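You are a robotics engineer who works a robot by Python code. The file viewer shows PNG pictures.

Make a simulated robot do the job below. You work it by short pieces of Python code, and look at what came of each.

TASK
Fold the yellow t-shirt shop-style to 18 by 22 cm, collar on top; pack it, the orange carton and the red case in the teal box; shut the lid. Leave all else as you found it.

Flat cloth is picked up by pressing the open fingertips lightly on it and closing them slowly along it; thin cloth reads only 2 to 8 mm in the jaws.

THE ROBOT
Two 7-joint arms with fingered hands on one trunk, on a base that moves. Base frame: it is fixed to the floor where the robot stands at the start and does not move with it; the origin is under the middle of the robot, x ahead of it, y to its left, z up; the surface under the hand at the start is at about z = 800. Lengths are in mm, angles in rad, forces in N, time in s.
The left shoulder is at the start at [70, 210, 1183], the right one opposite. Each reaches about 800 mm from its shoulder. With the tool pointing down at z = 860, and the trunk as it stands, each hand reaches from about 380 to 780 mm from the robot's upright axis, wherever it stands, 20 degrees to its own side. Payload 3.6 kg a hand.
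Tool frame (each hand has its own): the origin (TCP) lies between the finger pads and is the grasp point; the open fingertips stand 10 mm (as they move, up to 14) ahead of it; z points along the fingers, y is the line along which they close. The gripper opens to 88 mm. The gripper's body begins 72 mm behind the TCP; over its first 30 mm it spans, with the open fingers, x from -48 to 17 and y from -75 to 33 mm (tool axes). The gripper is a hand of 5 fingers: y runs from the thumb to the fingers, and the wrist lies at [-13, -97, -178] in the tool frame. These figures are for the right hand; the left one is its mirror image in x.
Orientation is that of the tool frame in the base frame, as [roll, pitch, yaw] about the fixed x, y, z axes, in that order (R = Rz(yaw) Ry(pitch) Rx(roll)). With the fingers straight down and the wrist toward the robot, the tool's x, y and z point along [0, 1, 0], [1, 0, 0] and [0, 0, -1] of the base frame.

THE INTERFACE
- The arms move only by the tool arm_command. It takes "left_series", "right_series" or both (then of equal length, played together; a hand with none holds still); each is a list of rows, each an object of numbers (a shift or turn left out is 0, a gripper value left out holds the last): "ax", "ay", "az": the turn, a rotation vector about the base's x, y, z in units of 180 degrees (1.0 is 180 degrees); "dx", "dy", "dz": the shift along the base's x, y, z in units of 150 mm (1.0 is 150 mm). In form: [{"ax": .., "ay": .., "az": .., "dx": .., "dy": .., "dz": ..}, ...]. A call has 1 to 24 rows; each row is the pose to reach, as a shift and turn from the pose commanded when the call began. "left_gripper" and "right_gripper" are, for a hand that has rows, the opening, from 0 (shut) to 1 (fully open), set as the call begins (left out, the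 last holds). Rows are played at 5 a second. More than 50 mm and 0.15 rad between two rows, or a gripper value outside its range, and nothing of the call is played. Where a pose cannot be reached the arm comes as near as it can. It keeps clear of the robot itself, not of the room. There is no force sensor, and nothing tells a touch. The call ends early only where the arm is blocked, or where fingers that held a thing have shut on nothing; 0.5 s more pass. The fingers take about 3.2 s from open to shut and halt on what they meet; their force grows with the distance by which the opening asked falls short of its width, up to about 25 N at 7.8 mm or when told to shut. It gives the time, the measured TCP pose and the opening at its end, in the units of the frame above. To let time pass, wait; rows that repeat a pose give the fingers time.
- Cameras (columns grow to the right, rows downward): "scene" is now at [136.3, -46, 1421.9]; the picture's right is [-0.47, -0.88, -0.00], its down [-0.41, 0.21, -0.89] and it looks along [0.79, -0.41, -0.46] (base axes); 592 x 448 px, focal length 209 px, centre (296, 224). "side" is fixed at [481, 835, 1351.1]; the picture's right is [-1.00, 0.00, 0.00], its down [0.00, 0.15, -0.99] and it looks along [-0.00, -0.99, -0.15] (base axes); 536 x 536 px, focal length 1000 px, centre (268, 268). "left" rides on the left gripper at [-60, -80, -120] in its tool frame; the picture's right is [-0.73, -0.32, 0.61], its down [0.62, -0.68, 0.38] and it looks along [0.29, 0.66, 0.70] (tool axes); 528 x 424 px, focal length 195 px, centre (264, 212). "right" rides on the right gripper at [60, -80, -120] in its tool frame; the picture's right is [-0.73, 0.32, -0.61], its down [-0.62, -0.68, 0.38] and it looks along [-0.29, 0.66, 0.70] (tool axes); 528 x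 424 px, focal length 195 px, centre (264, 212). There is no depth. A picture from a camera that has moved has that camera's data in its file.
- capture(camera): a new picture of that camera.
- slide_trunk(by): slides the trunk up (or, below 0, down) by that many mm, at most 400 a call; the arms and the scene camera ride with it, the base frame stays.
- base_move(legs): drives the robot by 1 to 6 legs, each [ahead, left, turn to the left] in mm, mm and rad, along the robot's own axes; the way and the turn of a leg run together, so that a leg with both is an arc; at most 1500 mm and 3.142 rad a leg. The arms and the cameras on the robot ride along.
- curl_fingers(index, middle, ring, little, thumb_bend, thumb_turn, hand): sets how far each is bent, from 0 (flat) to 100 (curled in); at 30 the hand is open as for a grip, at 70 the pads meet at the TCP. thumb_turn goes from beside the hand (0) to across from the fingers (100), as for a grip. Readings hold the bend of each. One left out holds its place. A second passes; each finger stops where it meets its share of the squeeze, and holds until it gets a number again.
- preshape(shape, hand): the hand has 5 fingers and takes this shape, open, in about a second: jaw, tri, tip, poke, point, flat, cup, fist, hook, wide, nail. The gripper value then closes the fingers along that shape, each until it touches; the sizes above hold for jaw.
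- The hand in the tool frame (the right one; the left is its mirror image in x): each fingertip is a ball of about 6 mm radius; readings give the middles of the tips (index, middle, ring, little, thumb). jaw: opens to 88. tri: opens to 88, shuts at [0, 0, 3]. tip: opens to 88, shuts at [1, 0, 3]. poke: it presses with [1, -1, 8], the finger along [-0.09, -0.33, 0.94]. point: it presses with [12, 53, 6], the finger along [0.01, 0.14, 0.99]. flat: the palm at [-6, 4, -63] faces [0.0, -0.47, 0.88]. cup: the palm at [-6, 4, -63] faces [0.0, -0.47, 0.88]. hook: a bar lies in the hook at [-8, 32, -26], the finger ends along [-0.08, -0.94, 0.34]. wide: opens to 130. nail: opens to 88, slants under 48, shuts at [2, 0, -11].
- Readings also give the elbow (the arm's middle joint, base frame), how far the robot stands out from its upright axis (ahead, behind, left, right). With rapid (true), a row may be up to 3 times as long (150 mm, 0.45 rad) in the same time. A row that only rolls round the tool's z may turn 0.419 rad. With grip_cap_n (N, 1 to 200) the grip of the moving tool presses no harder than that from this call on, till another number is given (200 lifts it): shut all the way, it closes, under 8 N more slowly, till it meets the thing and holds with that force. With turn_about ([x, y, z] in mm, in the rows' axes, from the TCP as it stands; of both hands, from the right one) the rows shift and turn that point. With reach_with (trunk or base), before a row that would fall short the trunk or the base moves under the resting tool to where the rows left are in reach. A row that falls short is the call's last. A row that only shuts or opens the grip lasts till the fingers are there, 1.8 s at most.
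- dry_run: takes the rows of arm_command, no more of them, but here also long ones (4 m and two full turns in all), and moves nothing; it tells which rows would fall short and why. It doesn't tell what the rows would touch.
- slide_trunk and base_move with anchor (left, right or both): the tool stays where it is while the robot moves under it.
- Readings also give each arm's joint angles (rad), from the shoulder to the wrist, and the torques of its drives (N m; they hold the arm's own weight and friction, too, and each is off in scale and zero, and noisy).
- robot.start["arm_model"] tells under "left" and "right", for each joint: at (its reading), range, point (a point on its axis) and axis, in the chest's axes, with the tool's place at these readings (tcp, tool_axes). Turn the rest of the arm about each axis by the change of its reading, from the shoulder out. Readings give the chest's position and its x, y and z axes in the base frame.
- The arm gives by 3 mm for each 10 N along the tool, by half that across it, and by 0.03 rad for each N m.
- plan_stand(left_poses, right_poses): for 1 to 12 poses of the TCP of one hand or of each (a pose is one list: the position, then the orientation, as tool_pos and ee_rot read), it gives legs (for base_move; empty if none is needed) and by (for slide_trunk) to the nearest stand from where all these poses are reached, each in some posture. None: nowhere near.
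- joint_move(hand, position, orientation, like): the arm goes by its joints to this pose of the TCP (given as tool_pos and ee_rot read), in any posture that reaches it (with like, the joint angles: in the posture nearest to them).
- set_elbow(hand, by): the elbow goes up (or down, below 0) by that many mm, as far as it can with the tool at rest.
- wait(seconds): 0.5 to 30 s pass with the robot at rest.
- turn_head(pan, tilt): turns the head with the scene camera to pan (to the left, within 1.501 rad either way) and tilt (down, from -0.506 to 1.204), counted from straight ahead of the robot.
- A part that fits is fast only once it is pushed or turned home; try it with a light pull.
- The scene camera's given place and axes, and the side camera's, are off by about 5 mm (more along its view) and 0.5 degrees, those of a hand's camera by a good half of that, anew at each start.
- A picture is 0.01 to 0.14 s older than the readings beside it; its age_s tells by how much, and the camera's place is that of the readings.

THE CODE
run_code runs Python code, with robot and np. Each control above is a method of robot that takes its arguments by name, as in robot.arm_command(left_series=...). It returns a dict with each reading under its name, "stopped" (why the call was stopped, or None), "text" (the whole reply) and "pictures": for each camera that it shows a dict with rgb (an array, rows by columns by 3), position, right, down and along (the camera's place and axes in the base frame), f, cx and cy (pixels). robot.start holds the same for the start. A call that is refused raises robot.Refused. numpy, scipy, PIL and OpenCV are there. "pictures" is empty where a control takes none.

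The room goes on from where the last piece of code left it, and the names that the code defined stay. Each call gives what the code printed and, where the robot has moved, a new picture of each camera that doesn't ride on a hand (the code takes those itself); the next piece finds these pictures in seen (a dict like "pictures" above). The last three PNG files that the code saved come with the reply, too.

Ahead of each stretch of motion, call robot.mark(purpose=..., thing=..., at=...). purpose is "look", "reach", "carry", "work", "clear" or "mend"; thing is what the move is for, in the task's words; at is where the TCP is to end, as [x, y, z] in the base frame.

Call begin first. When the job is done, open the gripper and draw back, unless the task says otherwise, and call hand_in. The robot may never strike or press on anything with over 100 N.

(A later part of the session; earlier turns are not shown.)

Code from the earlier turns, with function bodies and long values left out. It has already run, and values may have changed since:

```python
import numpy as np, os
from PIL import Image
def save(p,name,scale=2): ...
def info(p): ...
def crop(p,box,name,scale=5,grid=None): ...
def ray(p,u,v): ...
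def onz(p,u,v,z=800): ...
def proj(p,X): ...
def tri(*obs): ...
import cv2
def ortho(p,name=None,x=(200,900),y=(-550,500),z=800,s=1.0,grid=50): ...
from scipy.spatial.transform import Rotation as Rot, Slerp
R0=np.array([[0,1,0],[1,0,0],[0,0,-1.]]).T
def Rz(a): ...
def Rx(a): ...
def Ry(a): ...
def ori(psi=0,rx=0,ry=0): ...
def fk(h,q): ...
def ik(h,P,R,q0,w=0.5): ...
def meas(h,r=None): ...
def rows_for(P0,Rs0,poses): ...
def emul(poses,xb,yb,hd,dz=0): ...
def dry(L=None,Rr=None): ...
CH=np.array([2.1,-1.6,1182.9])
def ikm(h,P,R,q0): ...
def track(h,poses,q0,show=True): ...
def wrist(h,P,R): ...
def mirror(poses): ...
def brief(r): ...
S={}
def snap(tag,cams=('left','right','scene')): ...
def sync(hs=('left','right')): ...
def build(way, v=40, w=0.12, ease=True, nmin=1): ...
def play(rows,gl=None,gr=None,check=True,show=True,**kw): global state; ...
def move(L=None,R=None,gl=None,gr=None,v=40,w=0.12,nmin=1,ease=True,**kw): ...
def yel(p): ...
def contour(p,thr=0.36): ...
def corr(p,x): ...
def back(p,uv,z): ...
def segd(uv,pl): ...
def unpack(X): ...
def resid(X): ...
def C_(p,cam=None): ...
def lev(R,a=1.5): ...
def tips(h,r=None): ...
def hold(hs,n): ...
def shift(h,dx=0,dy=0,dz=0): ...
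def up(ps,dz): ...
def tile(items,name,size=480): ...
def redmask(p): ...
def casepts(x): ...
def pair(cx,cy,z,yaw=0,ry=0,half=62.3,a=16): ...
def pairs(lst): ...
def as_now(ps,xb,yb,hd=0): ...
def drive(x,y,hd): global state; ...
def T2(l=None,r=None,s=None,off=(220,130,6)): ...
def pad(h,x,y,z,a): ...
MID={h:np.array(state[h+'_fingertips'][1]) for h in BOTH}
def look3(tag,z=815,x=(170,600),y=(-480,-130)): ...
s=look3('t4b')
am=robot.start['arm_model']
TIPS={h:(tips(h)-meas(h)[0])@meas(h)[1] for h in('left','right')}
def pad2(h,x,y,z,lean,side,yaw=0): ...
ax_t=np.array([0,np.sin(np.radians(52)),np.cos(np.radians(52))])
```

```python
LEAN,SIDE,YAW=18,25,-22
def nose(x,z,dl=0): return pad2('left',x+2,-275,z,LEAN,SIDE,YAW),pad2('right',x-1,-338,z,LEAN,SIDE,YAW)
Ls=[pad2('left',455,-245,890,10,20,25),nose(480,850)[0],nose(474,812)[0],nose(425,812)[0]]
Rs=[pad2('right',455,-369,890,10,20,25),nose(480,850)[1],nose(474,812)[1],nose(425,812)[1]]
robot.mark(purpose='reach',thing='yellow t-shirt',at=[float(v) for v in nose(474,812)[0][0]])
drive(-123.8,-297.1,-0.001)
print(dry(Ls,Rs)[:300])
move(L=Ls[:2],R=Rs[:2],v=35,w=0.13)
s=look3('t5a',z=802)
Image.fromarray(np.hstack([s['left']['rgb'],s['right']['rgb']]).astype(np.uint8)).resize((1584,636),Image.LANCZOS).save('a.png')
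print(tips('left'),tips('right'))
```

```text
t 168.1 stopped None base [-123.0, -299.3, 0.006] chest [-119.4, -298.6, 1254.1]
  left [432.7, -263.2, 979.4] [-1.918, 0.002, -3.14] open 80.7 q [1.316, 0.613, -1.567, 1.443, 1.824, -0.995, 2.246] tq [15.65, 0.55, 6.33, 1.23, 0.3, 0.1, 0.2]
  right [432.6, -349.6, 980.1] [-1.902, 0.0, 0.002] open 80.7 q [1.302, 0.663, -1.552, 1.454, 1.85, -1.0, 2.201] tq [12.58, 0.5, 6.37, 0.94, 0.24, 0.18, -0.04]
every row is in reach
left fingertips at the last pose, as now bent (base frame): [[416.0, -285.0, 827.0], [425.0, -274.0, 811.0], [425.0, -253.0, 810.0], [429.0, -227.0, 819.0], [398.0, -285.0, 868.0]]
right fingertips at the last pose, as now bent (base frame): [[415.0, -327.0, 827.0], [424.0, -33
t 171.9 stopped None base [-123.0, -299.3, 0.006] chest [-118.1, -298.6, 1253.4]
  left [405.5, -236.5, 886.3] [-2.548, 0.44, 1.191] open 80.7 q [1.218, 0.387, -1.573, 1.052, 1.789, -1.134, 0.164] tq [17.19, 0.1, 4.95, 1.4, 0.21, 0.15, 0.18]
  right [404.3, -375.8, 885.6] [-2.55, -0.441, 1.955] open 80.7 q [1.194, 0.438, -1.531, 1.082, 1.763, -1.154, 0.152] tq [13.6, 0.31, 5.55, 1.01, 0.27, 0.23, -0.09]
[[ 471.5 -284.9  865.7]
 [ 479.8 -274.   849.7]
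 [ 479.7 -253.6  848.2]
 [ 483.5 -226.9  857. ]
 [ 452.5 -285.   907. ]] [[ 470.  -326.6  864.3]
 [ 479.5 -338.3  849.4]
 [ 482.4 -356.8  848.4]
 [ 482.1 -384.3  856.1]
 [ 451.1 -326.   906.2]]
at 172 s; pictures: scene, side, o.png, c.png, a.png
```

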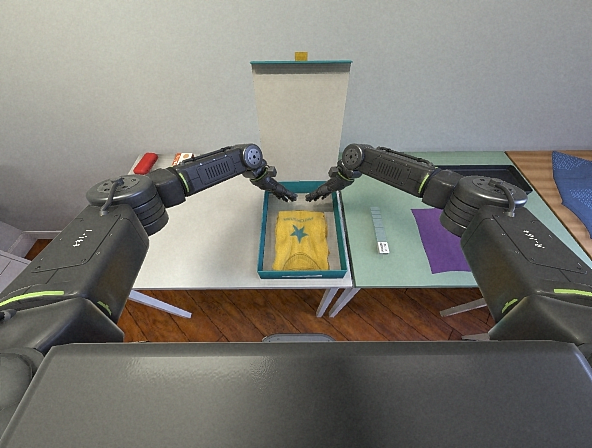

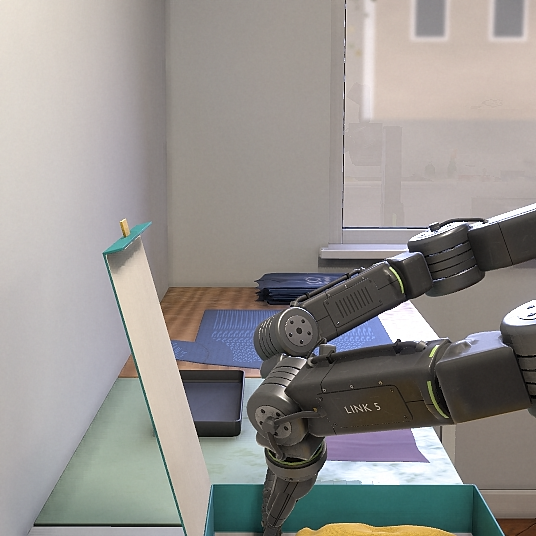

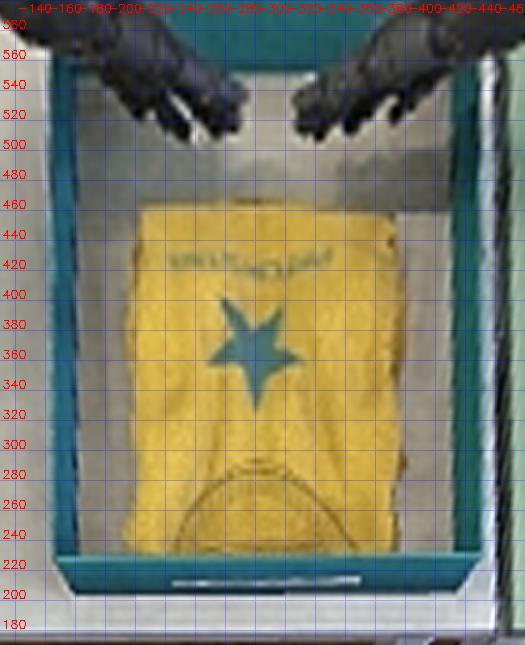

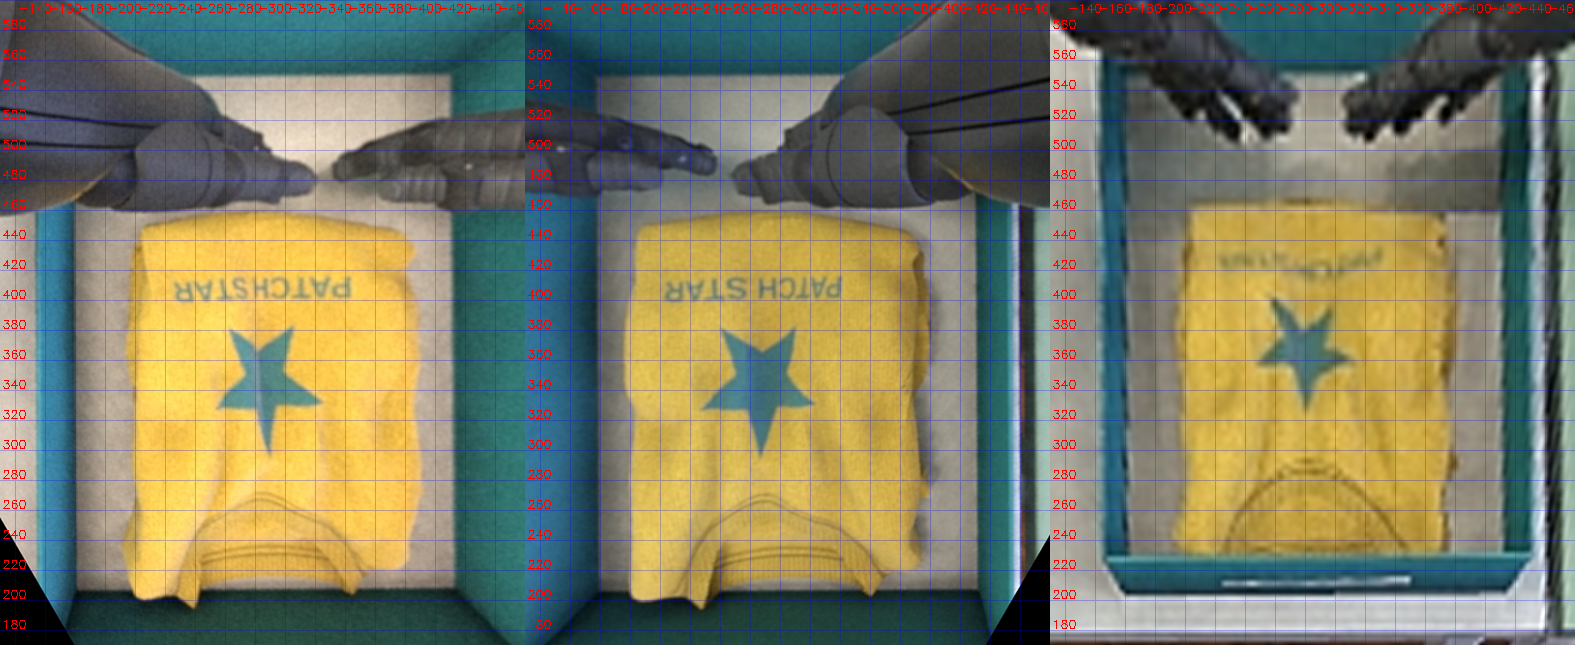

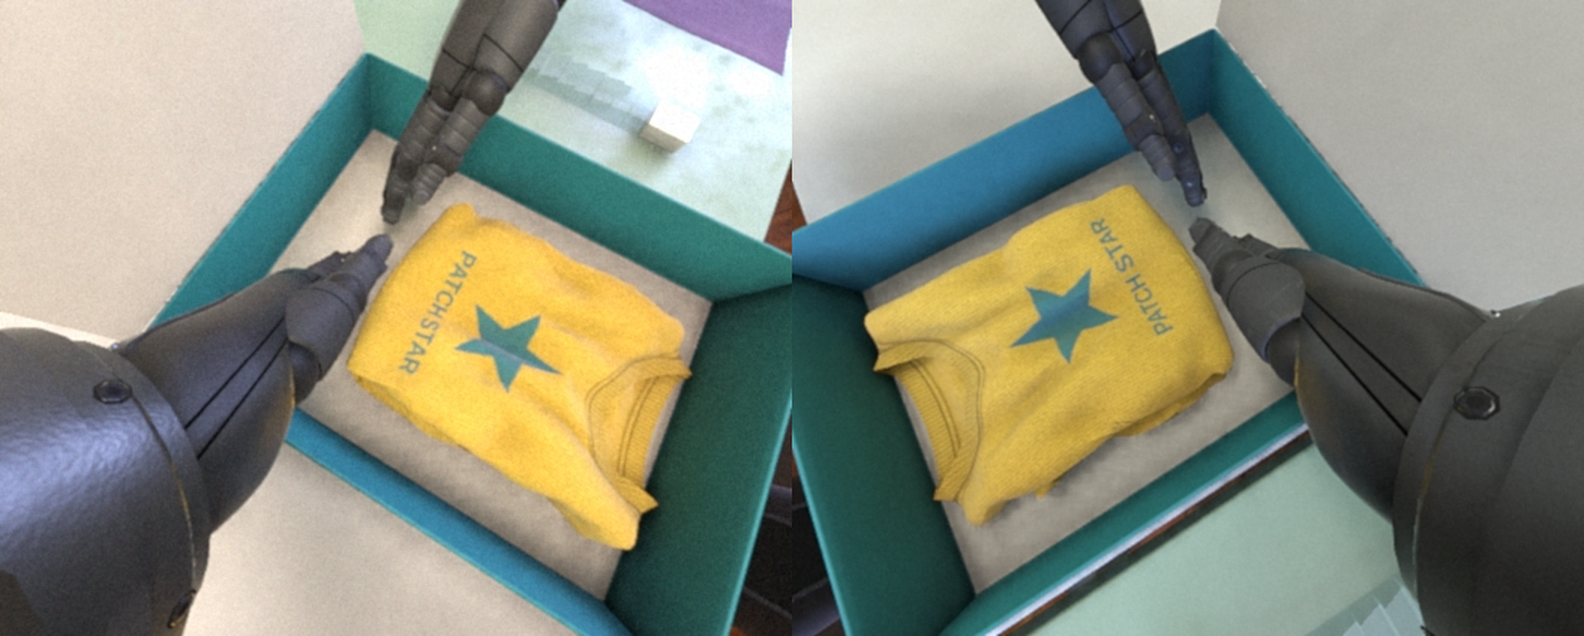

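```python
robot.mark(purpose='work',thing='yellow t-shirt',at=[float(v) for v in nose(442,812)[0][0]])
move(L=[nose(476,822)[0],nose(470,812)[0],nose(442,812)[0]],R=[nose(476,822)[1],nose(470,812)[1],nose(442,812)[1]],v=12)
import os
def look3(tag,z=815,x=(170,600),y=(-480,-130)):
    s=snap(tag,('left','right','scene','side')); ims=[]
    for k in('left','right','scene'):
        ortho(C_(s[k]),'/tmp/o.bmp',x=x,y=y,z=z,s=1.5,grid=20); ims.append(np.array(Image.open('/tmp/o.bmp')))
    Image.fromarray(np.hstack(ims)).save('c.png')
    Image.fromarray(np.hstack([s['left']['rgb'],s['right']['rgb']]).astype(np.uint8)).resize((1584,636),Image.LANCZOS).save('a.png'); return s
s=look3('t5b',z=818)
```

```text
t 173.9 stopped None base [-123.0, -299.3, 0.006] chest [-118.4, -298.6, 1253.9]
  left [367.4, -236.7, 848.1] [-2.551, 0.438, 1.19] open 80.7 q [1.136, 0.454, -1.595, 1.199, 1.709, -1.035, 0.241] tq [15.69, 1.13, 5.33, 1.94, 0.37, 0.0, 0.18]
  right [366.6, -375.9, 847.3] [-2.55, -0.44, 1.953] open 80.7 q [1.127, 0.503, -1.585, 1.22, 1.714, -1.04, 0.216] tq [12.77, 0.84, 5.58, 1.27, 0.29, 0.07, -0.07]
at 175 s; pictures: scene, side, c.png, a.png
```

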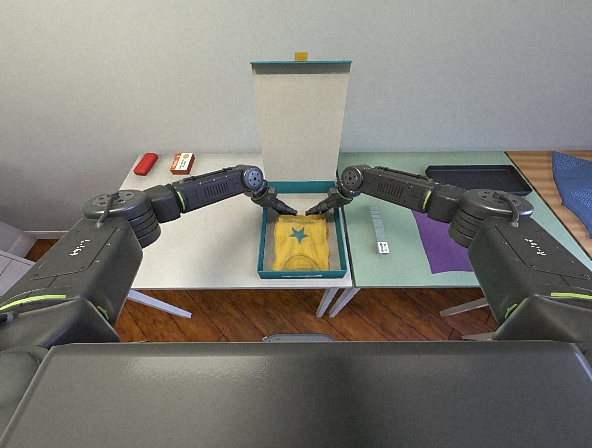

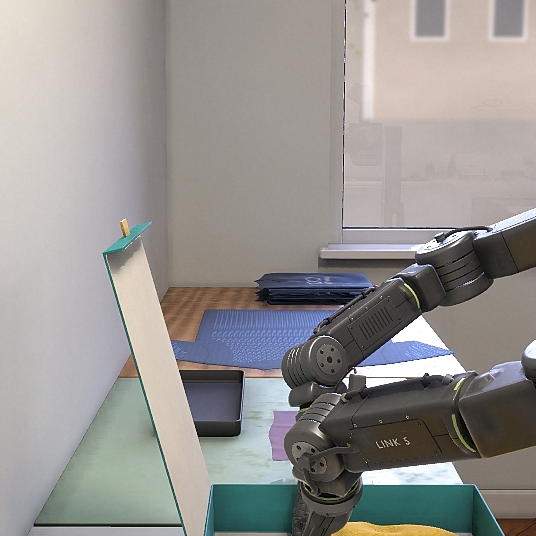

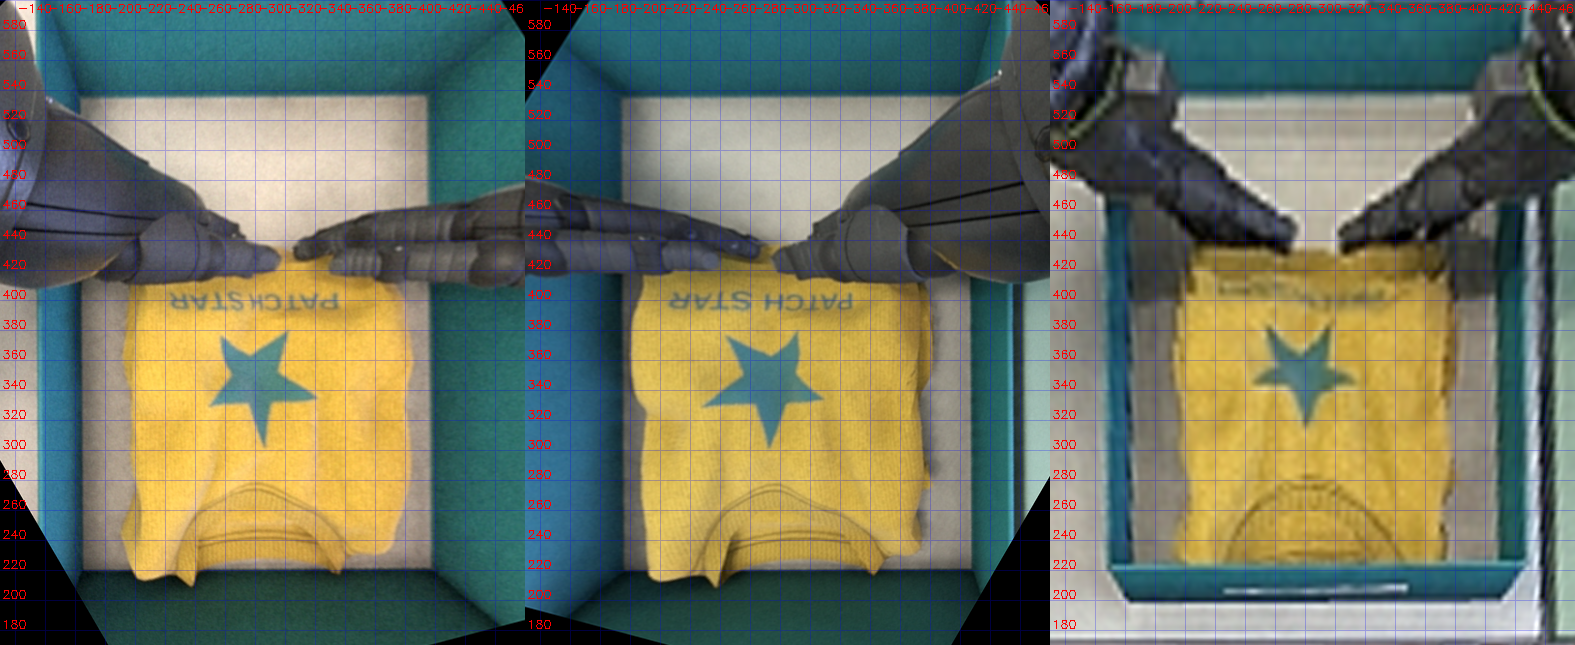

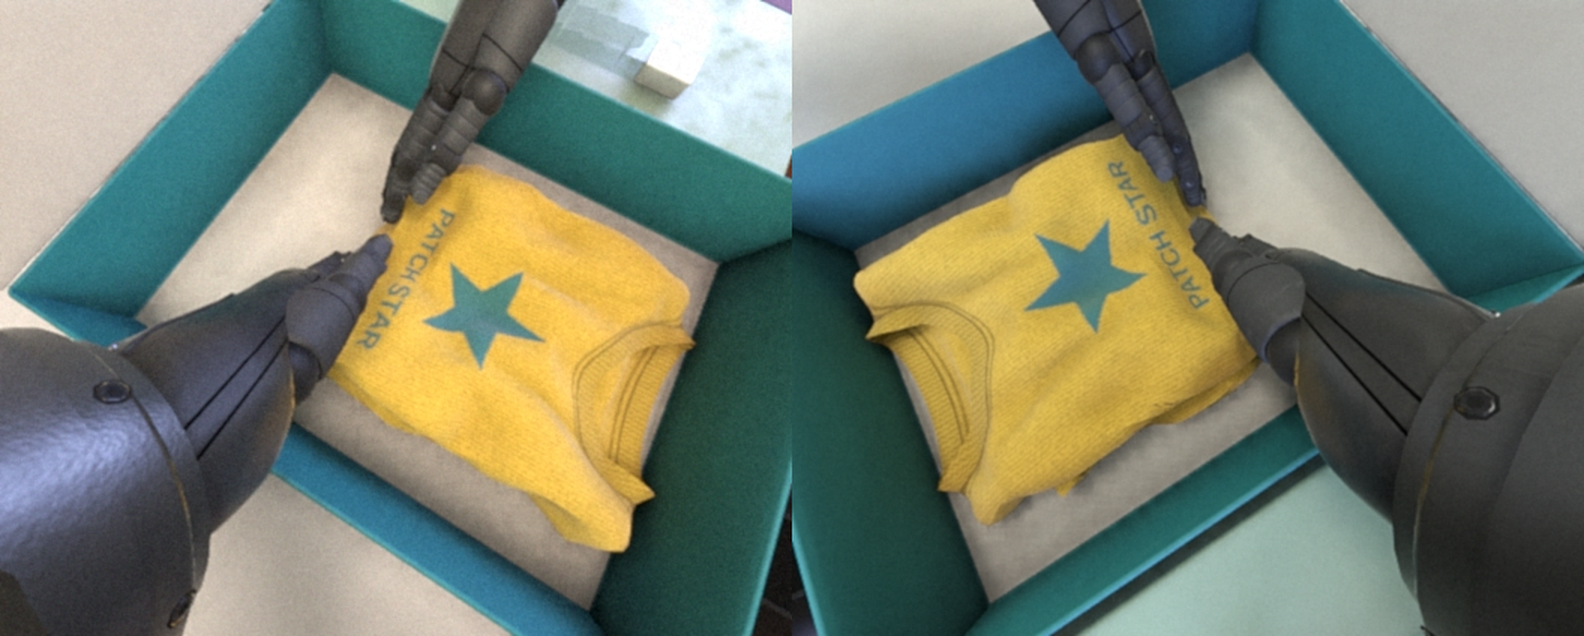

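```python
robot.mark(purpose='work',thing='yellow t-shirt',at=[float(v) for v in nose(429,812)[0][0]])
move(L=[nose(429,812)[0]],R=[nose(429,812)[1]],v=7)
s=look3('t5c',z=818)
robot.mark(purpose='clear',thing='yellow t-shirt',at=[float(v) for v in nose(470,870)[0][0]])
move(L=[nose(448,815)[0],nose(465,835)[0],nose(470,870)[0]],R=[nose(448,815)[1],nose(465,835)[1],nose(470,870)[1]],v=20)
import shutil; shutil.copy('a.png','b.png')
s=look3('t5d',z=818)
```

```text
t 175.6 stopped None base [-123.0, -299.3, 0.006] chest [-118.7, -298.6, 1254.0]
  left [354.3, -236.5, 848.0] [-2.55, 0.439, 1.191] open 80.7 q [1.129, 0.489, -1.604, 1.274, 1.682, -1.018, 0.286] tq [16.37, 1.61, 5.17, 2.4, 0.21, 0.06, 0.21]
  right [353.6, -375.8, 847.7] [-2.55, -0.439, 1.952] open 80.7 q [1.122, 0.536, -1.593, 1.297, 1.688, -1.023, 0.264] tq [12.19, 1.29, 5.68, 1.39, 0.27, 0.06, -0.08]
t 177.4 stopped None base [-123.0, -299.3, 0.006] chest [-118.3, -298.6, 1254.8]
  left [395.7, -236.2, 905.9] [-2.551, 0.438, 1.19] open 80.7 q [1.237, 0.442, -1.562, 1.169, 1.765, -1.143, 0.241] tq [17.49, 0.25, 5.58, 1.46, 0.37, 0.04, 0.16]
  right [394.5, -375.7, 906.0] [-2.55, -0.441, 1.951] open 80.7 q [1.234, 0.49, -1.555, 1.197, 1.77, -1.148, 0.223] tq [13.85, 0.14, 6.08, 0.91, 0.32, 0.11, -0.07]
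at 177 s; pictures: scene, side, b.png, c.png, a.png
```

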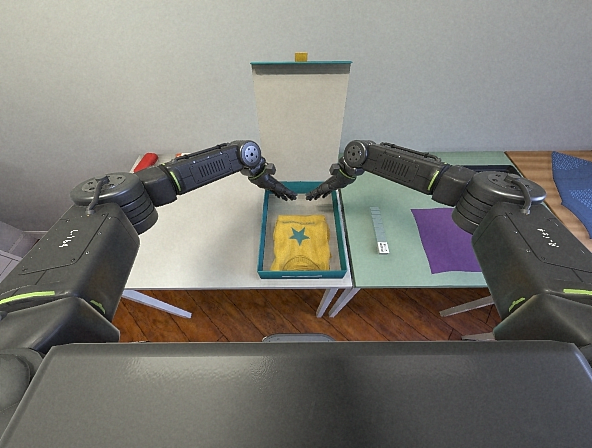

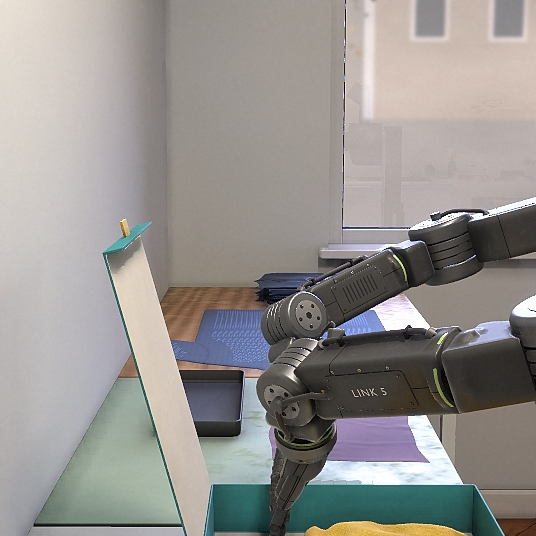

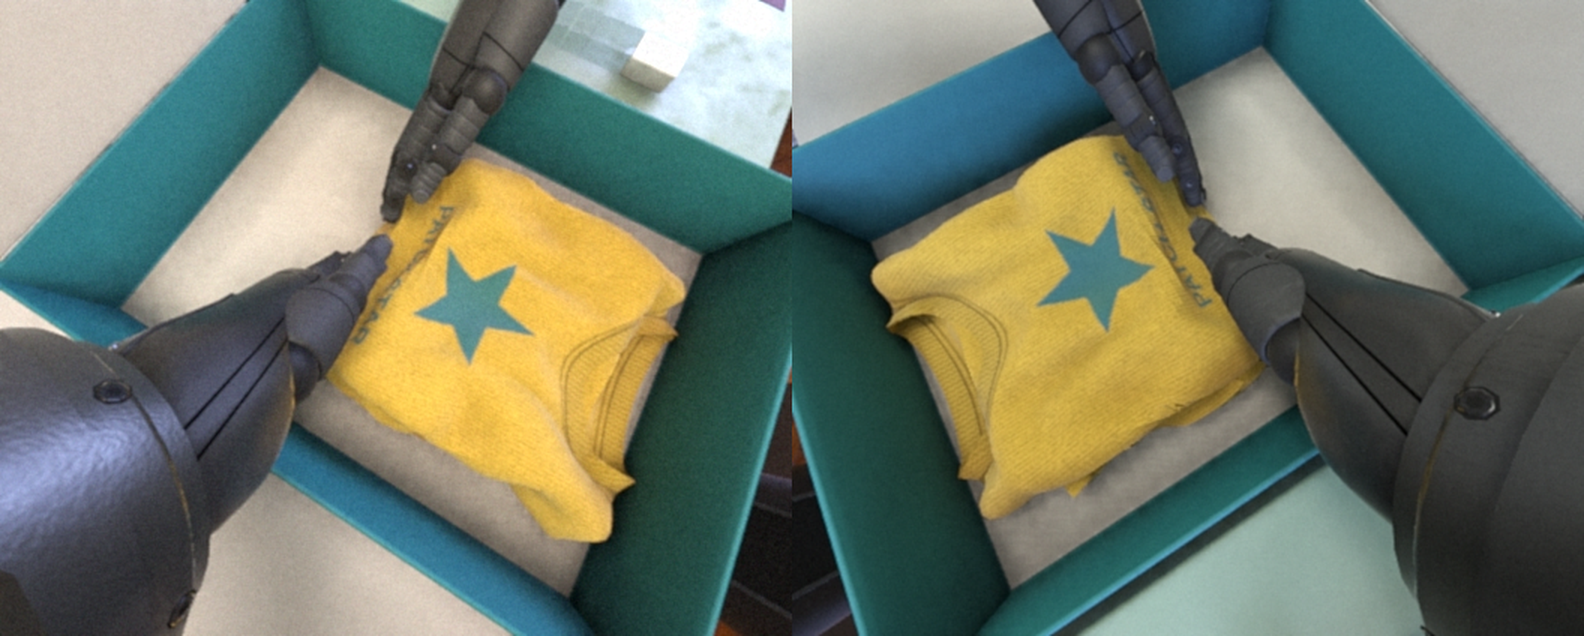

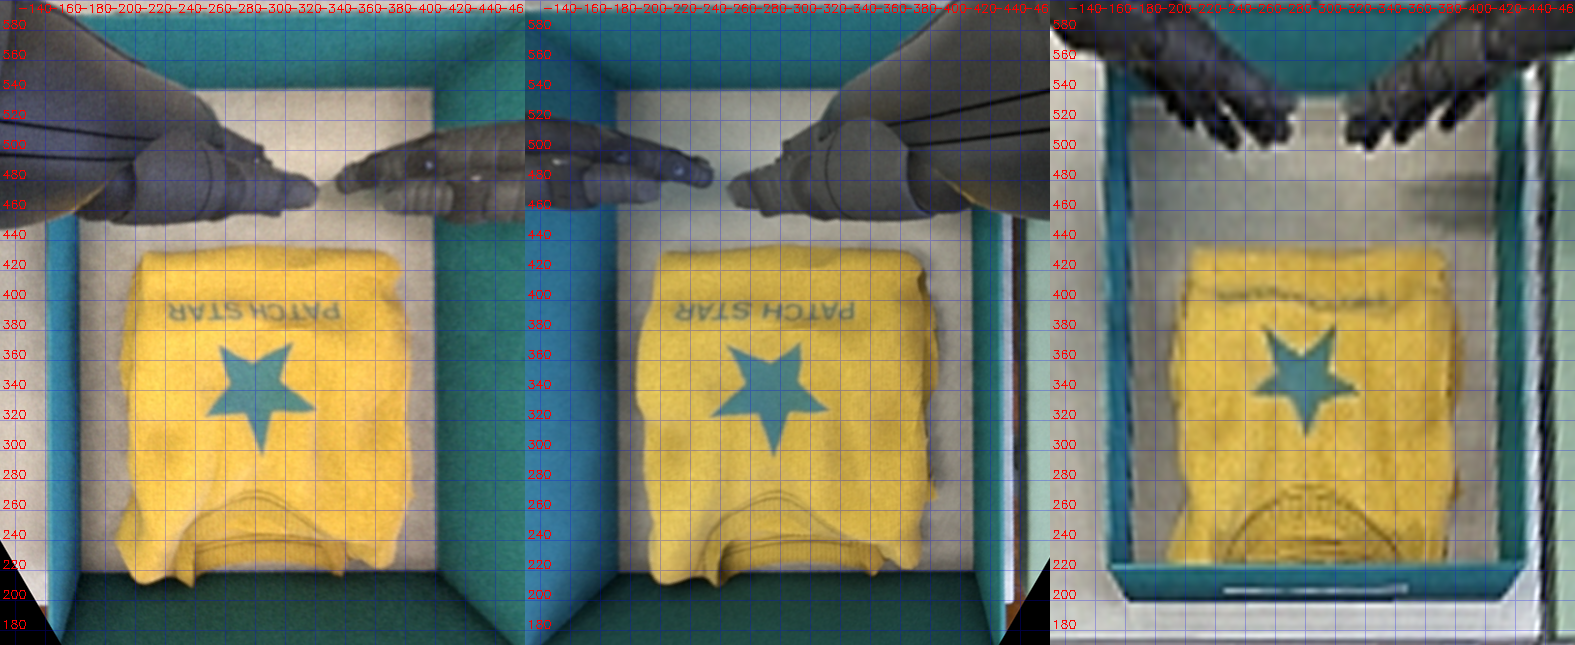

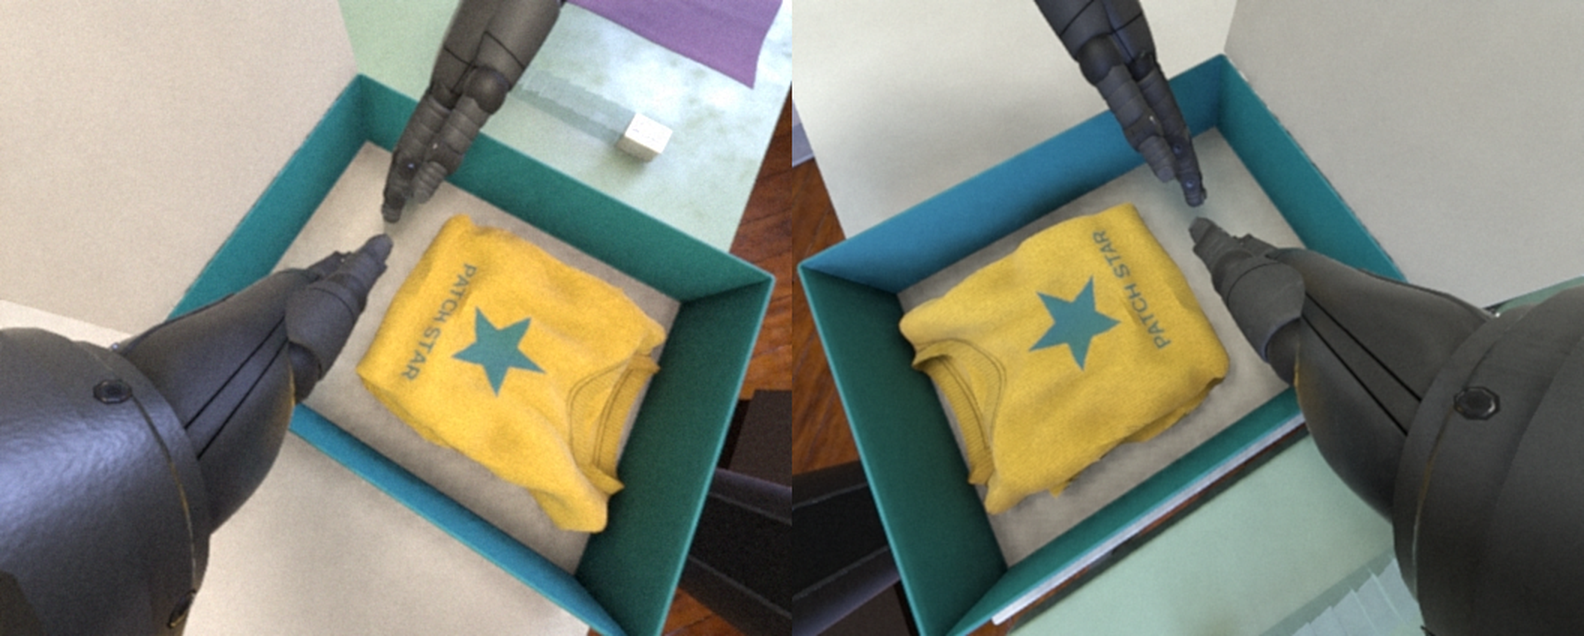

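```python
def ymask(rgb):
    hsv=cv2.cvtColor(np.asarray(rgb).astype(np.uint8),cv2.COLOR_RGB2HSV)
    m=((hsv[...,0]>14)&(hsv[...,0]<34)&(hsv[...,1]>125)&(hsv[...,2]>45)).astype(np.uint8)
    n,lab,st,_=cv2.connectedComponentsWithStats(m); k=1+np.argmax(st[1:,4]); m=(lab==k).astype(np.uint8)
    cs,_=cv2.findContours(m,cv2.RETR_EXTERNAL,cv2.CHAIN_APPROX_NONE); o=np.zeros_like(m); cv2.drawContours(o,cs,-1,1,-1); return o
def outline(s,cams=('left','right'),zs=(808,814,820,826),x=(190,500),y=(-440,-170)):
    U=None
    for z in zs:
        M=None
        for k in cams:
            m=ymask(ortho(C_(s[k]),None,x=x,y=y,z=z,s=2,grid=0)); M=m if M is None else M&m
        U=M if U is None else U|M
    r,c=np.nonzero(U); pts=np.c_[x[1]-r/2,y[1]-c/2].astype(np.float32)
    print('x',pts[:,0].min(),pts[:,0].max(),'y',pts[:,1].min(),pts[:,1].max(),'rect',cv2.minAreaRect(pts),'area',U.sum()/4)
    for xx in range(220,440,20):
        q=pts[abs(pts[:,0]-xx)<1]
        if len(q): print(xx,q[:,1].max(),q[:,1].min(),q[:,1].max()-q[:,1].min())
    return U
U=outline(S['t5d']); print(); U0=outline(S['t5a'])
s=S['t5d']; Lc,Rc=C_(s['left']),C_(s['right'])
for nm,l,r in [('star bottom',(543,371),(1028,350)),('star TL',(452,356),(1093,276)),('star TR',(477,307),(1121,322)),('star L',(496,396),(1037,292)),('star R',(531,319),(1084,370)),('collar L',(623,484),(913,364)),('collar R',(660,368),(970,483))]:
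    print(nm,tri((Lc,l[0]/1.5,l[1]/1.5),(Rc,(r[0]-792)/1.5,r[1]/1.5)))
```

```text
x 202.5 437.0 y -405.0 -208.5 rect ((319.6473693847656, -306.8714294433594), (196.03582763671875, 234.7333984375), 89.76126861572266) area 40778.0
220 -212.0 -391.5 179.5
240 -209.5 -391.5 182.0
260 -214.5 -396.0 181.5
280 -215.5 -401.0 185.5
300 -215.5 -397.0 181.5
320 -215.5 -396.0 180.5
340 -211.0 -403.5 192.5
360 -210.0 -405.0 195.0
380 -212.0 -404.0 192.0
400 -215.0 -400.5 185.5
420 -219.0 -396.0 177.0

x 202.0 457.0 y -399.0 -212.5 rect ((328.9828796386719, -306.59503173828125), (184.83657836914062, 255.9266815185547), 88.90670013427734) area 41346.25
220 -217.0 -366.0 149.0
240 -212.5 -392.0 179.5
260 -217.0 -388.5 171.5
280 -221.0 -397.5 176.5
300 -219.0 -393.5 174.5
320 -220.5 -389.5 169.0
340 -219.5 -389.5 170.0
360 -216.0 -397.0 181.0
380 -216.0 -399.0 183.0
400 -217.0 -398.0 181.0
420 -218.0 -394.0 176.0
star bottom (array([ 304.1, -300.5,  833.5]), [1.5, 1.5])
star TL (array([ 372. , -273.8,  835.2]), [0.2, 0.2])
star TR (array([ 373.6, -318.3,  835.4]), [0.2, 0.2])
star L (array([ 329.6, -264.3,  837.9]), [0.4, 0.4])
star R (array([ 330.5, -334.7,  828.8]), [0.5, 0.5])
collar L (array([ 213.4, -258.6,  821.9]), [0.0, 0.0])
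collar R (array([ 209.7, -362.1,  808.8]), [0.3, 0.3])
at 177 s; pictures: none, as the robot has not moved
```

```python
def pl(P,R_): return [float(v) for v in P]+[float(v) for v in Rot.from_matrix(R_).as_euler('xyz')]
def pickL(t,dz=0): return (np.array([712,367,815.+dz]),Rz(-7)@ori(-90,0,-t))
def pickR(t,dz=0): return (np.array([715.5,206.5,813.+dz]),Rz(0.7)@ori(90,0,-t))
def placeL(t,dz=0): return (np.array([488,-250,818.+dz]),Rz(90)@ori(-90,0,-t))
def placeR(t,dz=0): return (np.array([484,-373,816.+dz]),Rz(-90)@ori(90,0,-t))
for t in (10,20,30,45):
    for nm,kw in [('picks',dict(left_poses=[pl(*pickL(t)),pl(*pickL(t,80))],right_poses=[pl(*pickR(t)),pl(*pickR(t,80))])),
                  ('places',dict(left_poses=[pl(*placeL(t)),pl(*placeL(t,100))],right_poses=[pl(*placeR(t)),pl(*placeR(t,100))]))]:
        try: r=robot.plan_stand(**kw); print(t,nm,r['text'][:300].replace('\n',' | '))
        except robot.Refused as e: print(t,nm,'ref',e)
print(CH)
```

```text
10 picks legs: [[300.0, 375.0, 0.0], [0.0, 0.0, 0.262]] | by: -200.0
10 places legs: [] | by: -200.0
20 picks legs: [[300.0, 375.0, 0.0], [0.0, 0.0, 0.262]] | by: -200.0
20 places legs: [[75.0, 75.0, 0.0]] | by: -200.0
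30 picks legs: [[300.0, 375.0, 0.0], [0.0, 0.0, 0.262]] | by: -200.0
30 places legs: [[75.0, 75.0, 0.0], [0.0, 0.0, -0.262]] | by: -100.0
45 picks legs: [[300.0, 375.0, 0.0], [0.0, 0.0, 0.262]] | by: -200.0
45 places legs: [[75.0, 75.0, 0.0], [0.0, 0.0, -0.262]] | by: -200.0
[   2.1   -1.6 1182.9]
at 177 s; pictures: scene, side
```

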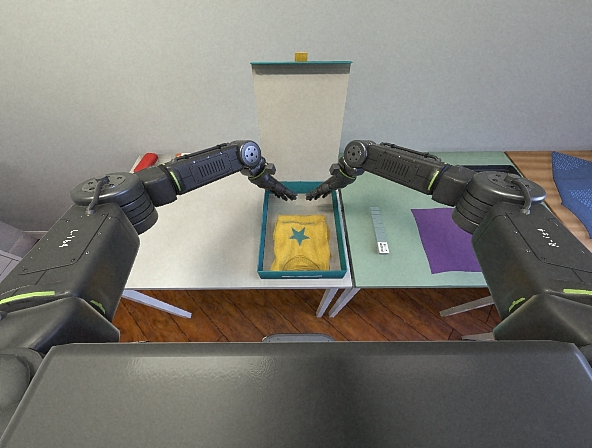

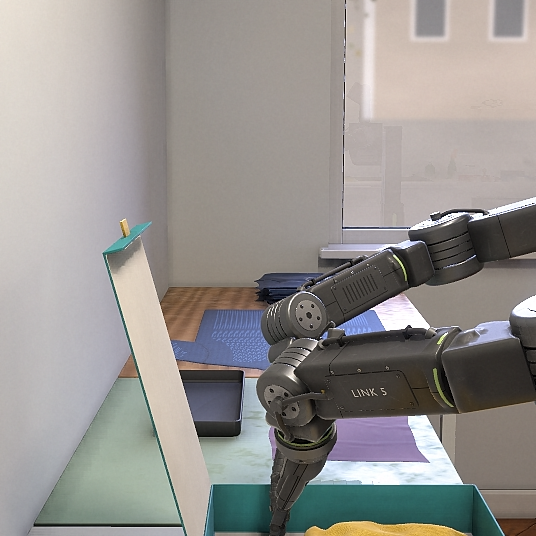

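```python
def vline(obs):
    A=[];b=[]
    for p,u,v in obs:
        o,d=ray(p,u,v); n=np.array([-d[1],d[0]]); n/=np.linalg.norm(n); A.append(n); b.append(n@o[:2])
    x,res,_,_=np.linalg.lstsq(np.array(A),np.array(b),rcond=None); return x.round(0),(np.array(A)@x-b).round(1)
for tag,pts in [('t3a',[(394,545),(382,840)]),('t3b',[(457,625),(410,840)]),('t4a',[(403,605),(374,785)])]:
    p=C_(S[tag]['left'])
    for u,v in pts:
        o,d=ray(p,u/2,v/2); print(tag,o.round(0),d.round(3),[(o+d*(y-o[1])/d[1]).round(0).tolist() for y in(-340,-380)])
tags=['B','D','F','H','J','L']
ims=[np.hstack([S[t]['left']['rgb'],S[t]['right']['rgb']]) for t in tags]
Image.fromarray(np.vstack([np.hstack(ims[i:i+2]) for i in(0,2,4)]).astype(np.uint8)).save('a.png')
```

```text
t3a [ 327. -161.  995.] [-0.661 -0.451 -0.599] [[65.0, -340.0, 757.0], [6.0, -380.0, 704.0]]
t3a [ 327. -161.  995.] [-0.812 -0.567 -0.142] [[71.0, -340.0, 950.0], [14.0, -380.0, 940.0]]
t3b [ 331. -201. 1061.] [-0.651 -0.41  -0.639] [[110.0, -340.0, 845.0], [46.0, -380.0, 782.0]]
t3b [ 331. -201. 1061.] [-0.786 -0.512 -0.347] [[117.0, -340.0, 967.0], [56.0, -380.0, 940.0]]
t4a [ 368. -187.  999.] [-0.709 -0.458 -0.537] [[132.0, -340.0, 820.0], [70.0, -380.0, 773.0]]
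t4a [ 368. -187.  999.] [-0.814 -0.517 -0.264] [[128.0, -340.0, 921.0], [65.0, -380.0, 900.0]]
at 177 s; pictures: none, as the robot has not moved
```

```python
best=[]
for t,s in S.items():
    for k in('left','right'):
        if k in s:
            p=s[k]; b=p['state']['robot x, y, heading']; X=np.array([b[0],b[1],800.])
            d=(X-np.array(p['position']))@np.array(p['along']); uv=proj(p,X)
            if d>0 and 0<uv[0]<528 and 0<uv[1]<424: best.append((t,k,uv.round(0).tolist()))
print(best,os.getcwd())
ims=[np.asarray(S[t][k]['rgb']).astype(np.uint8) for t,k,_ in best[:6]]
if ims:
    while len(ims)<6: ims.append(ims[-1]*0)
    Image.fromarray(np.vstack([np.hstack(ims[:3]),np.hstack(ims[3:])])).save('b.png')
```

```text
Traceback (most recent call last):
  File "code82", line 5, in <module>
    p=s[k]; b=p['state']['robot x, y, heading']; X=np.array([b[0],b[1],800.])
              ~~~~~~~~~~^^^^^^^^^^^^^^^^^^^^^^^
KeyError: 'robot x, y, heading'
at 177 s; pictures: none, as the robot has not moved
```

```python
best=[]
for t,s in S.items():
    for k in('left','right'):
        if k in s:
            p=s[k]; sc=np.array(s['scene']['position']); X=np.array([sc[0]-130,sc[1],800.])
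            d=(X-np.array(p['position']))@np.array(p['along']); uv=proj(p,X)
            if d>0 and 0<uv[0]<528 and 0<uv[1]<424: best.append((t,k,uv.round(0).tolist()))
print(best,os.getcwd())
sel=best[::max(1,len(best)//6)][:6]; print(sel)
ims=[np.asarray(S[t][k]['rgb']).astype(np.uint8) for t,k,_ in sel]
if ims:
    while len(ims)<6: ims.append(ims[-1]*0)
    Image.fromarray(np.vstack([np.hstack(ims[:3]),np.hstack(ims[3:])])).save('b.png')
```

```text
[('e', 'right', [60.0, 59.0]), ('f', 'right', [77.0, 179.0]), ('G', 'left', [131.0, 340.0]), ('G', 'right', [391.0, 345.0]), ('H', 'left', [112.0, 370.0]), ('H', 'right', [405.0, 379.0]), ('I', 'left', [90.0, 399.0]), ('I', 'right', [432.0, 401.0]), ('J', 'left', [83.0, 372.0]), ('J', 'right', [437.0, 371.0]), ('K', 'left', [104.0, 369.0]), ('K', 'right', [416.0, 370.0]), ('L', 'left', [67.0, 368.0]), ('L', 'right', [454.0, 366.0]), ('M', 'left', [100.0, 357.0]), ('M', 'right', [418.0, 357.0]), ('N', 'left', [88.0, 358.0]), ('N', 'right', [439.0, 358.0]), ('t3a', 'left', [88.0, 358.0]), ('t3a', 'right', [439.0, 358.0]), ('t3b', 'left', [117.0, 353.0]), ('t3b', 'right', [411.0, 353.0]), ('t4a', 'left', [75.0, 368.0]), ('t4a', 'right', [447.0, 359.0]), ('t4b', 'left', [103.0, 336.0]), ('t4b', 'right', [417.0, 337.0])] /workdir/runs/start0
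[('e', 'right', [60.0, 59.0]), ('H', 'left', [112.0, 370.0]), ('J', 'left', [83.0, 372.0]), ('L', 'left', [67.0, 368.0]), ('N', 'left', [88.0, 358.0]), ('t3b', 'left', [117.0, 353.0])]
at 177 s; pictures: b.png
```

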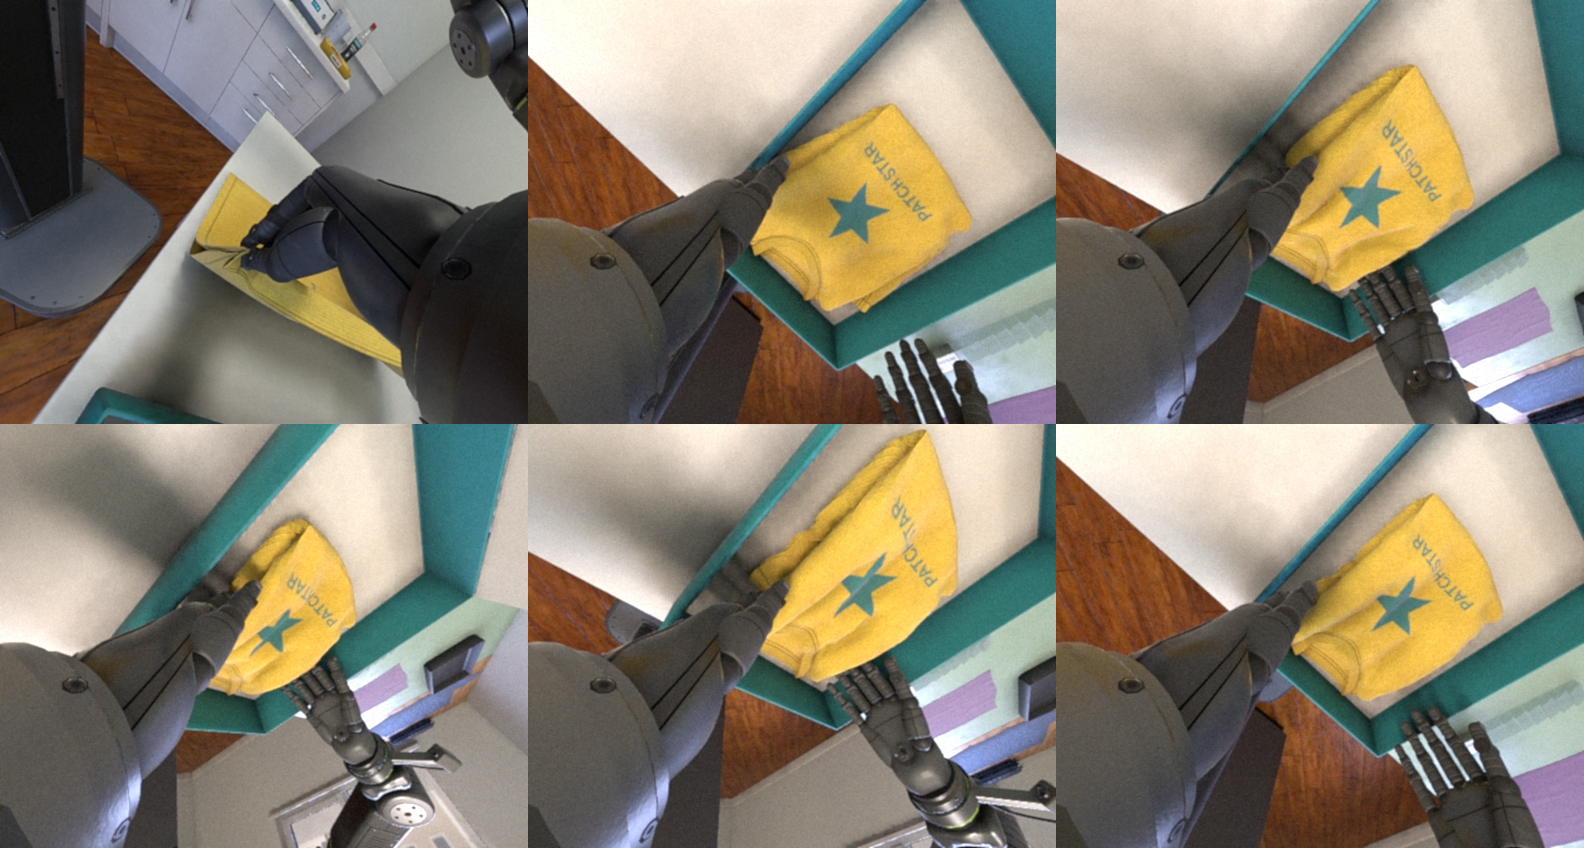

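```python
for t in('e','f'):
    p=C_(S[t]['right']); print(t,np.round(S[t]['scene']['position']),np.round(p['position']))
Image.fromarray(np.hstack([S['e']['right']['rgb'][:,:264],S['f']['right']['rgb'][:,:264]]).astype(np.uint8)).resize((1320,1060),Image.LANCZOS).save('b.png')
print(robot.start['text'][:1800] if 'text' in robot.start else robot.start.keys())
```

```text
e [  61.   81. 1407.] [ 169. -152. 1044.]
f [  60.   81. 1408.] [ 181. -212. 1289.]
time: 0.0
left_tool_pos: [549.6, -11.4, 1179.0]
left_ee_rot: [-3.14, -0.002, 1.569]
left_opening: 87.7
left_shape: jaw
left_bend: [30.0, 30.0, 30.0, 30.0, 30.0, 97.0]
left_fingertips: [[-4.7, 49.0, 2.3], [9.4, 49.8, 4.0], [22.2, 50.5, -0.6], [35.8, 48.4, -15.6], [0.1, -50.9, 1.6]]
left_joint angles: [2.3, 0.236, -1.965, 1.553, 1.665, -1.197, 1.283]
left_joint torques: [14.52, 2.35, 4.57, -4.34, -0.42, 0.11, 0.25]
left_elbow: [305.0, 256.0, 1378.0]
right_tool_pos: [342.0, -411.5, 1274.6]
right_ee_rot: [-3.14, 0.0, 1.571]
right_opening: 87.7
right_shape: jaw
right_bend: [30.0, 30.0, 30.0, 30.0, 30.0, 97.0]
right_fingertips: [[5.3, 48.6, 1.0], [-9.6, 49.4, 2.8], [-22.2, 49.1, -0.4], [-35.8, 48.0, -15.9], [-0.3, -50.1, 0.8]]
right_joint angles: [0.668, 2.318, -0.216, 1.946, 2.25, -1.187, 0.143]
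right_joint torques: [1.0, 6.94, 4.61, -3.46, -0.06, 0.53, 0.01]
right_elbow: [-34.0, -440.0, 1361.0]
trunk travel left (down, up): [-719.0, 221.0]
robot x, y, heading: [0.6, 2.9, -0.002]
stands out: [610.0, 270.0, 320.0, 510.0]
chest position: [2.1, -1.6, 1182.9]
chest axes: [[1.0, 0.0, -0.0018], [0.0, 1.0, 0.0013], [0.0018, -0.0013, 1.0]]
head pan, tilt: [-0.485, 0.475]
at 177 s; pictures: b.png
```

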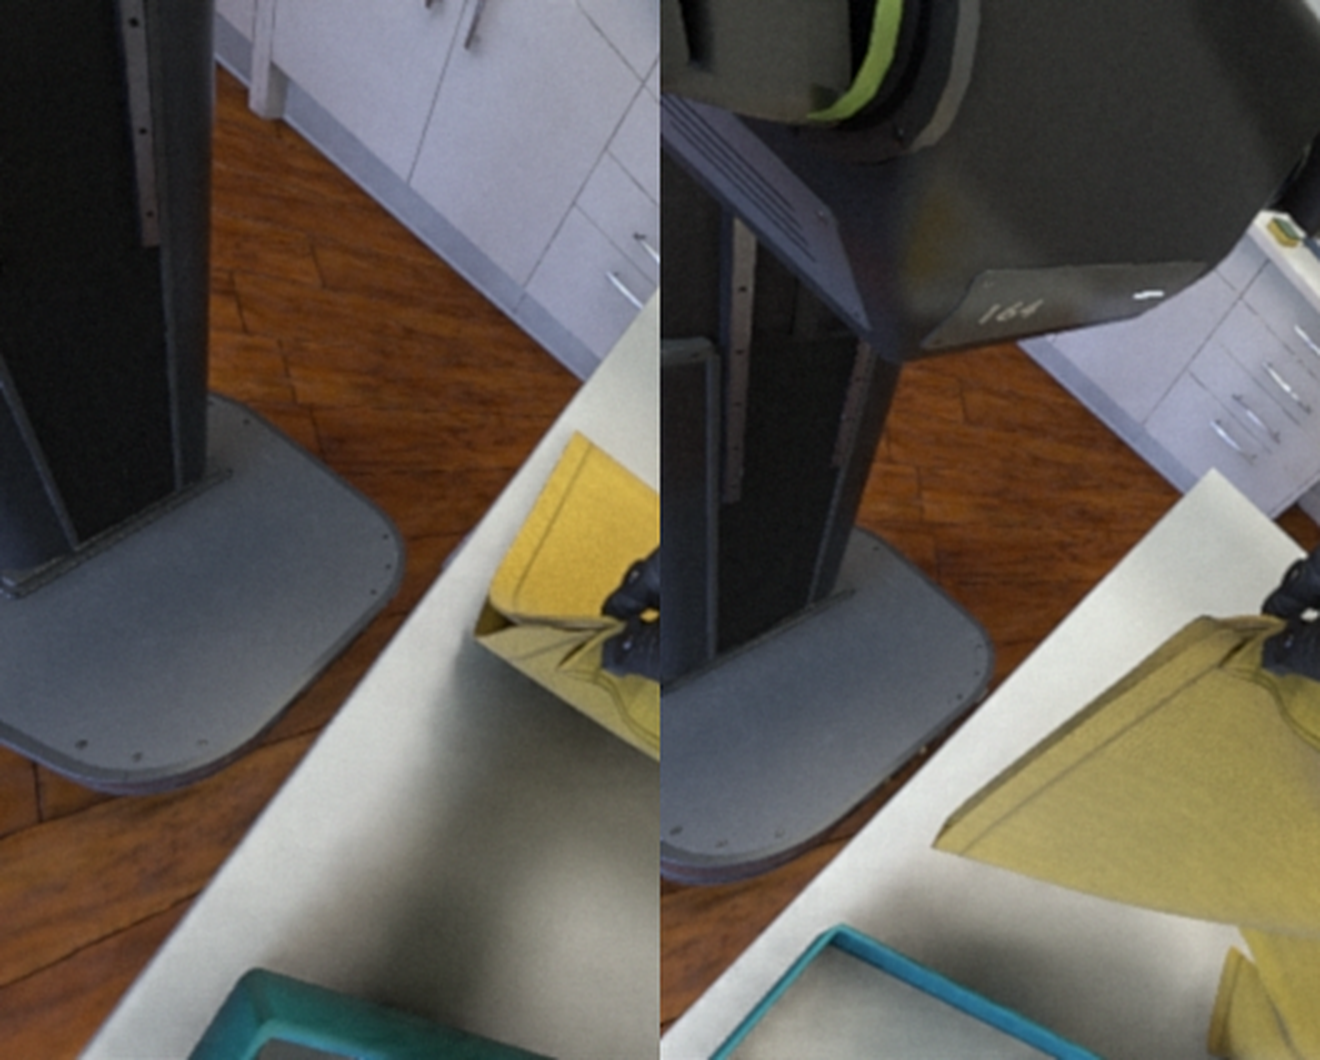

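```python
pe,pf=C_(S['e']['right']),C_(S['f']['right'])
def T2(a,b): return tri((pe,a[0]/2.5,a[1]/2.5),(pf,(b[0]-660)/2.5,b[1]/2.5))
print('col foot L',T2((230,472),(855,592)))
print('screw',T2((386,537),(977,647)),T2((82,745),(677,830)),T2((203,743),(764,826)))
print('rail end',T2((152,246),(837,463)))
print('base at e ~',np.round(np.array(S['e']['scene']['position'])))
o,d=ray(pf,(895-660)/2.5,358/2.5)
for z in(1100,1070,1040,1000): print(z,(o+d*(z-o[2])/d[2]).round(0))
o,d=ray(pf,(1200-660)/2.5,275/2.5)
for z in(1200,1150,1100,1070): print(z,(o+d*(z-o[2])/d[2]).round(0))
print(np.round(S['t5d']['scene']['position']))
```

```text
col foot L (array([-104.5,  206.8,  258.1]), [1.4, 1.4])
screw (array([ 98.1, 249.4, 260.1]), [1.8, 1.8]) (array([  22.8, -119.6,  262. ]), [0.8, 0.8]) (array([109. , -96.9, 412.4]), [10.2, 10.2])
rail end (array([-131.4,  150.8,  642.9]), [1.0, 1.0])
base at e ~ [  61.   81. 1407.]
1100 [  59.  -56. 1100.]
1070 [  40.  -31. 1070.]
1040 [  21.   -6. 1040.]
1000 [  -5.   27. 1000.]
1200 [ 123.   -5. 1200.]
1150 [  90.  112. 1150.]
1100 [  57.  228. 1100.]
1070 [  37.  299. 1070.]
[   4. -298. 1449.]
at 177 s; pictures: none, as the robot has not moved
```

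```python
def pre(p,dx=-60,dz=110): return (p[0]+[dx,0,dz],p[1])
CH0=CH.copy()
for (xb,yb,hd) in [(150,90,0),(130,90,0),(150,70,10),(130,70,12),(110,70,15)]:
    for t in (10,20):
        Ls=[shift('left',-10,20,50)]+as_now([pre(pickL(t)),pickL(t,40),pickL(t),pickL(t,100)],xb,yb,hd)
        Rs=[shift('right',-10,0,50)]+as_now([pre(pickR(t)),pickR(t,40),pickR(t),pickR(t,100)],xb,yb,hd)
        print(xb,yb,hd,t,dry(Ls,Rs).split('\nleft fingertips')[0][:420].replace('\n',' | '))
```

```text
150 90 0 10 every row is in reach
150 90 0 20 every row is in reach
130 90 0 10 right hand would fall short: row 4 (row 4: the arm is stretched; short by 14.0 mm and 0.0 rad; the last pose is in reach with the trunk moved by 50.0 mm; with reach_with the robot looks for a place from which the rows are in reach)
130 90 0 20 every row is in reach
150 70 10 10 left hand would fall short: row 4 (row 4: the arm is stretched; short by 16.0 mm and 0.0 rad; another posture of the arm reaches the last pose; with reach_with the robot looks for a place from which the rows are in reach)
150 70 10 20 every row is in reach
130 70 12 10 left hand would fall short: row 3, 4, 5 (row 3: the arm is stretched; short by 18.0 mm and 0.0 rad; another posture of the arm reaches the last pose; with reach_with the robot looks for a place from which the rows are in reach)
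130 70 12 20 left hand would fall short: row 4 (row 4: the arm is stretched; short by 18.0 mm and 0.0 rad; another posture of the arm reaches the last pose; with reach_with the robot looks for a place from which the rows are in reach)
110 70 15 10 left hand would fall short: row 3, 4, 5 (row 3: joint 6 at its end (1 is at the shoulder); short by 52.0 mm and 0.0 rad; no clear posture reaches the last pose from here; it does with the base 100.0 mm ahead and 0.0 to the left; it does with the tool turned by [0.209, -0.471, 0.07] rad about the base axes; with reach_with the robot looks for a place from which the rows are in reach)
110 70 15 20 left hand would fall short: row 3, 4, 5 (row 3: the arm is stretched; short by 22.0 mm and 0.0 rad; another posture of the arm reaches the last pose; with reach_with the robot looks for a place from which the rows are in reach)
at 177 s; pictures: scene, side
```

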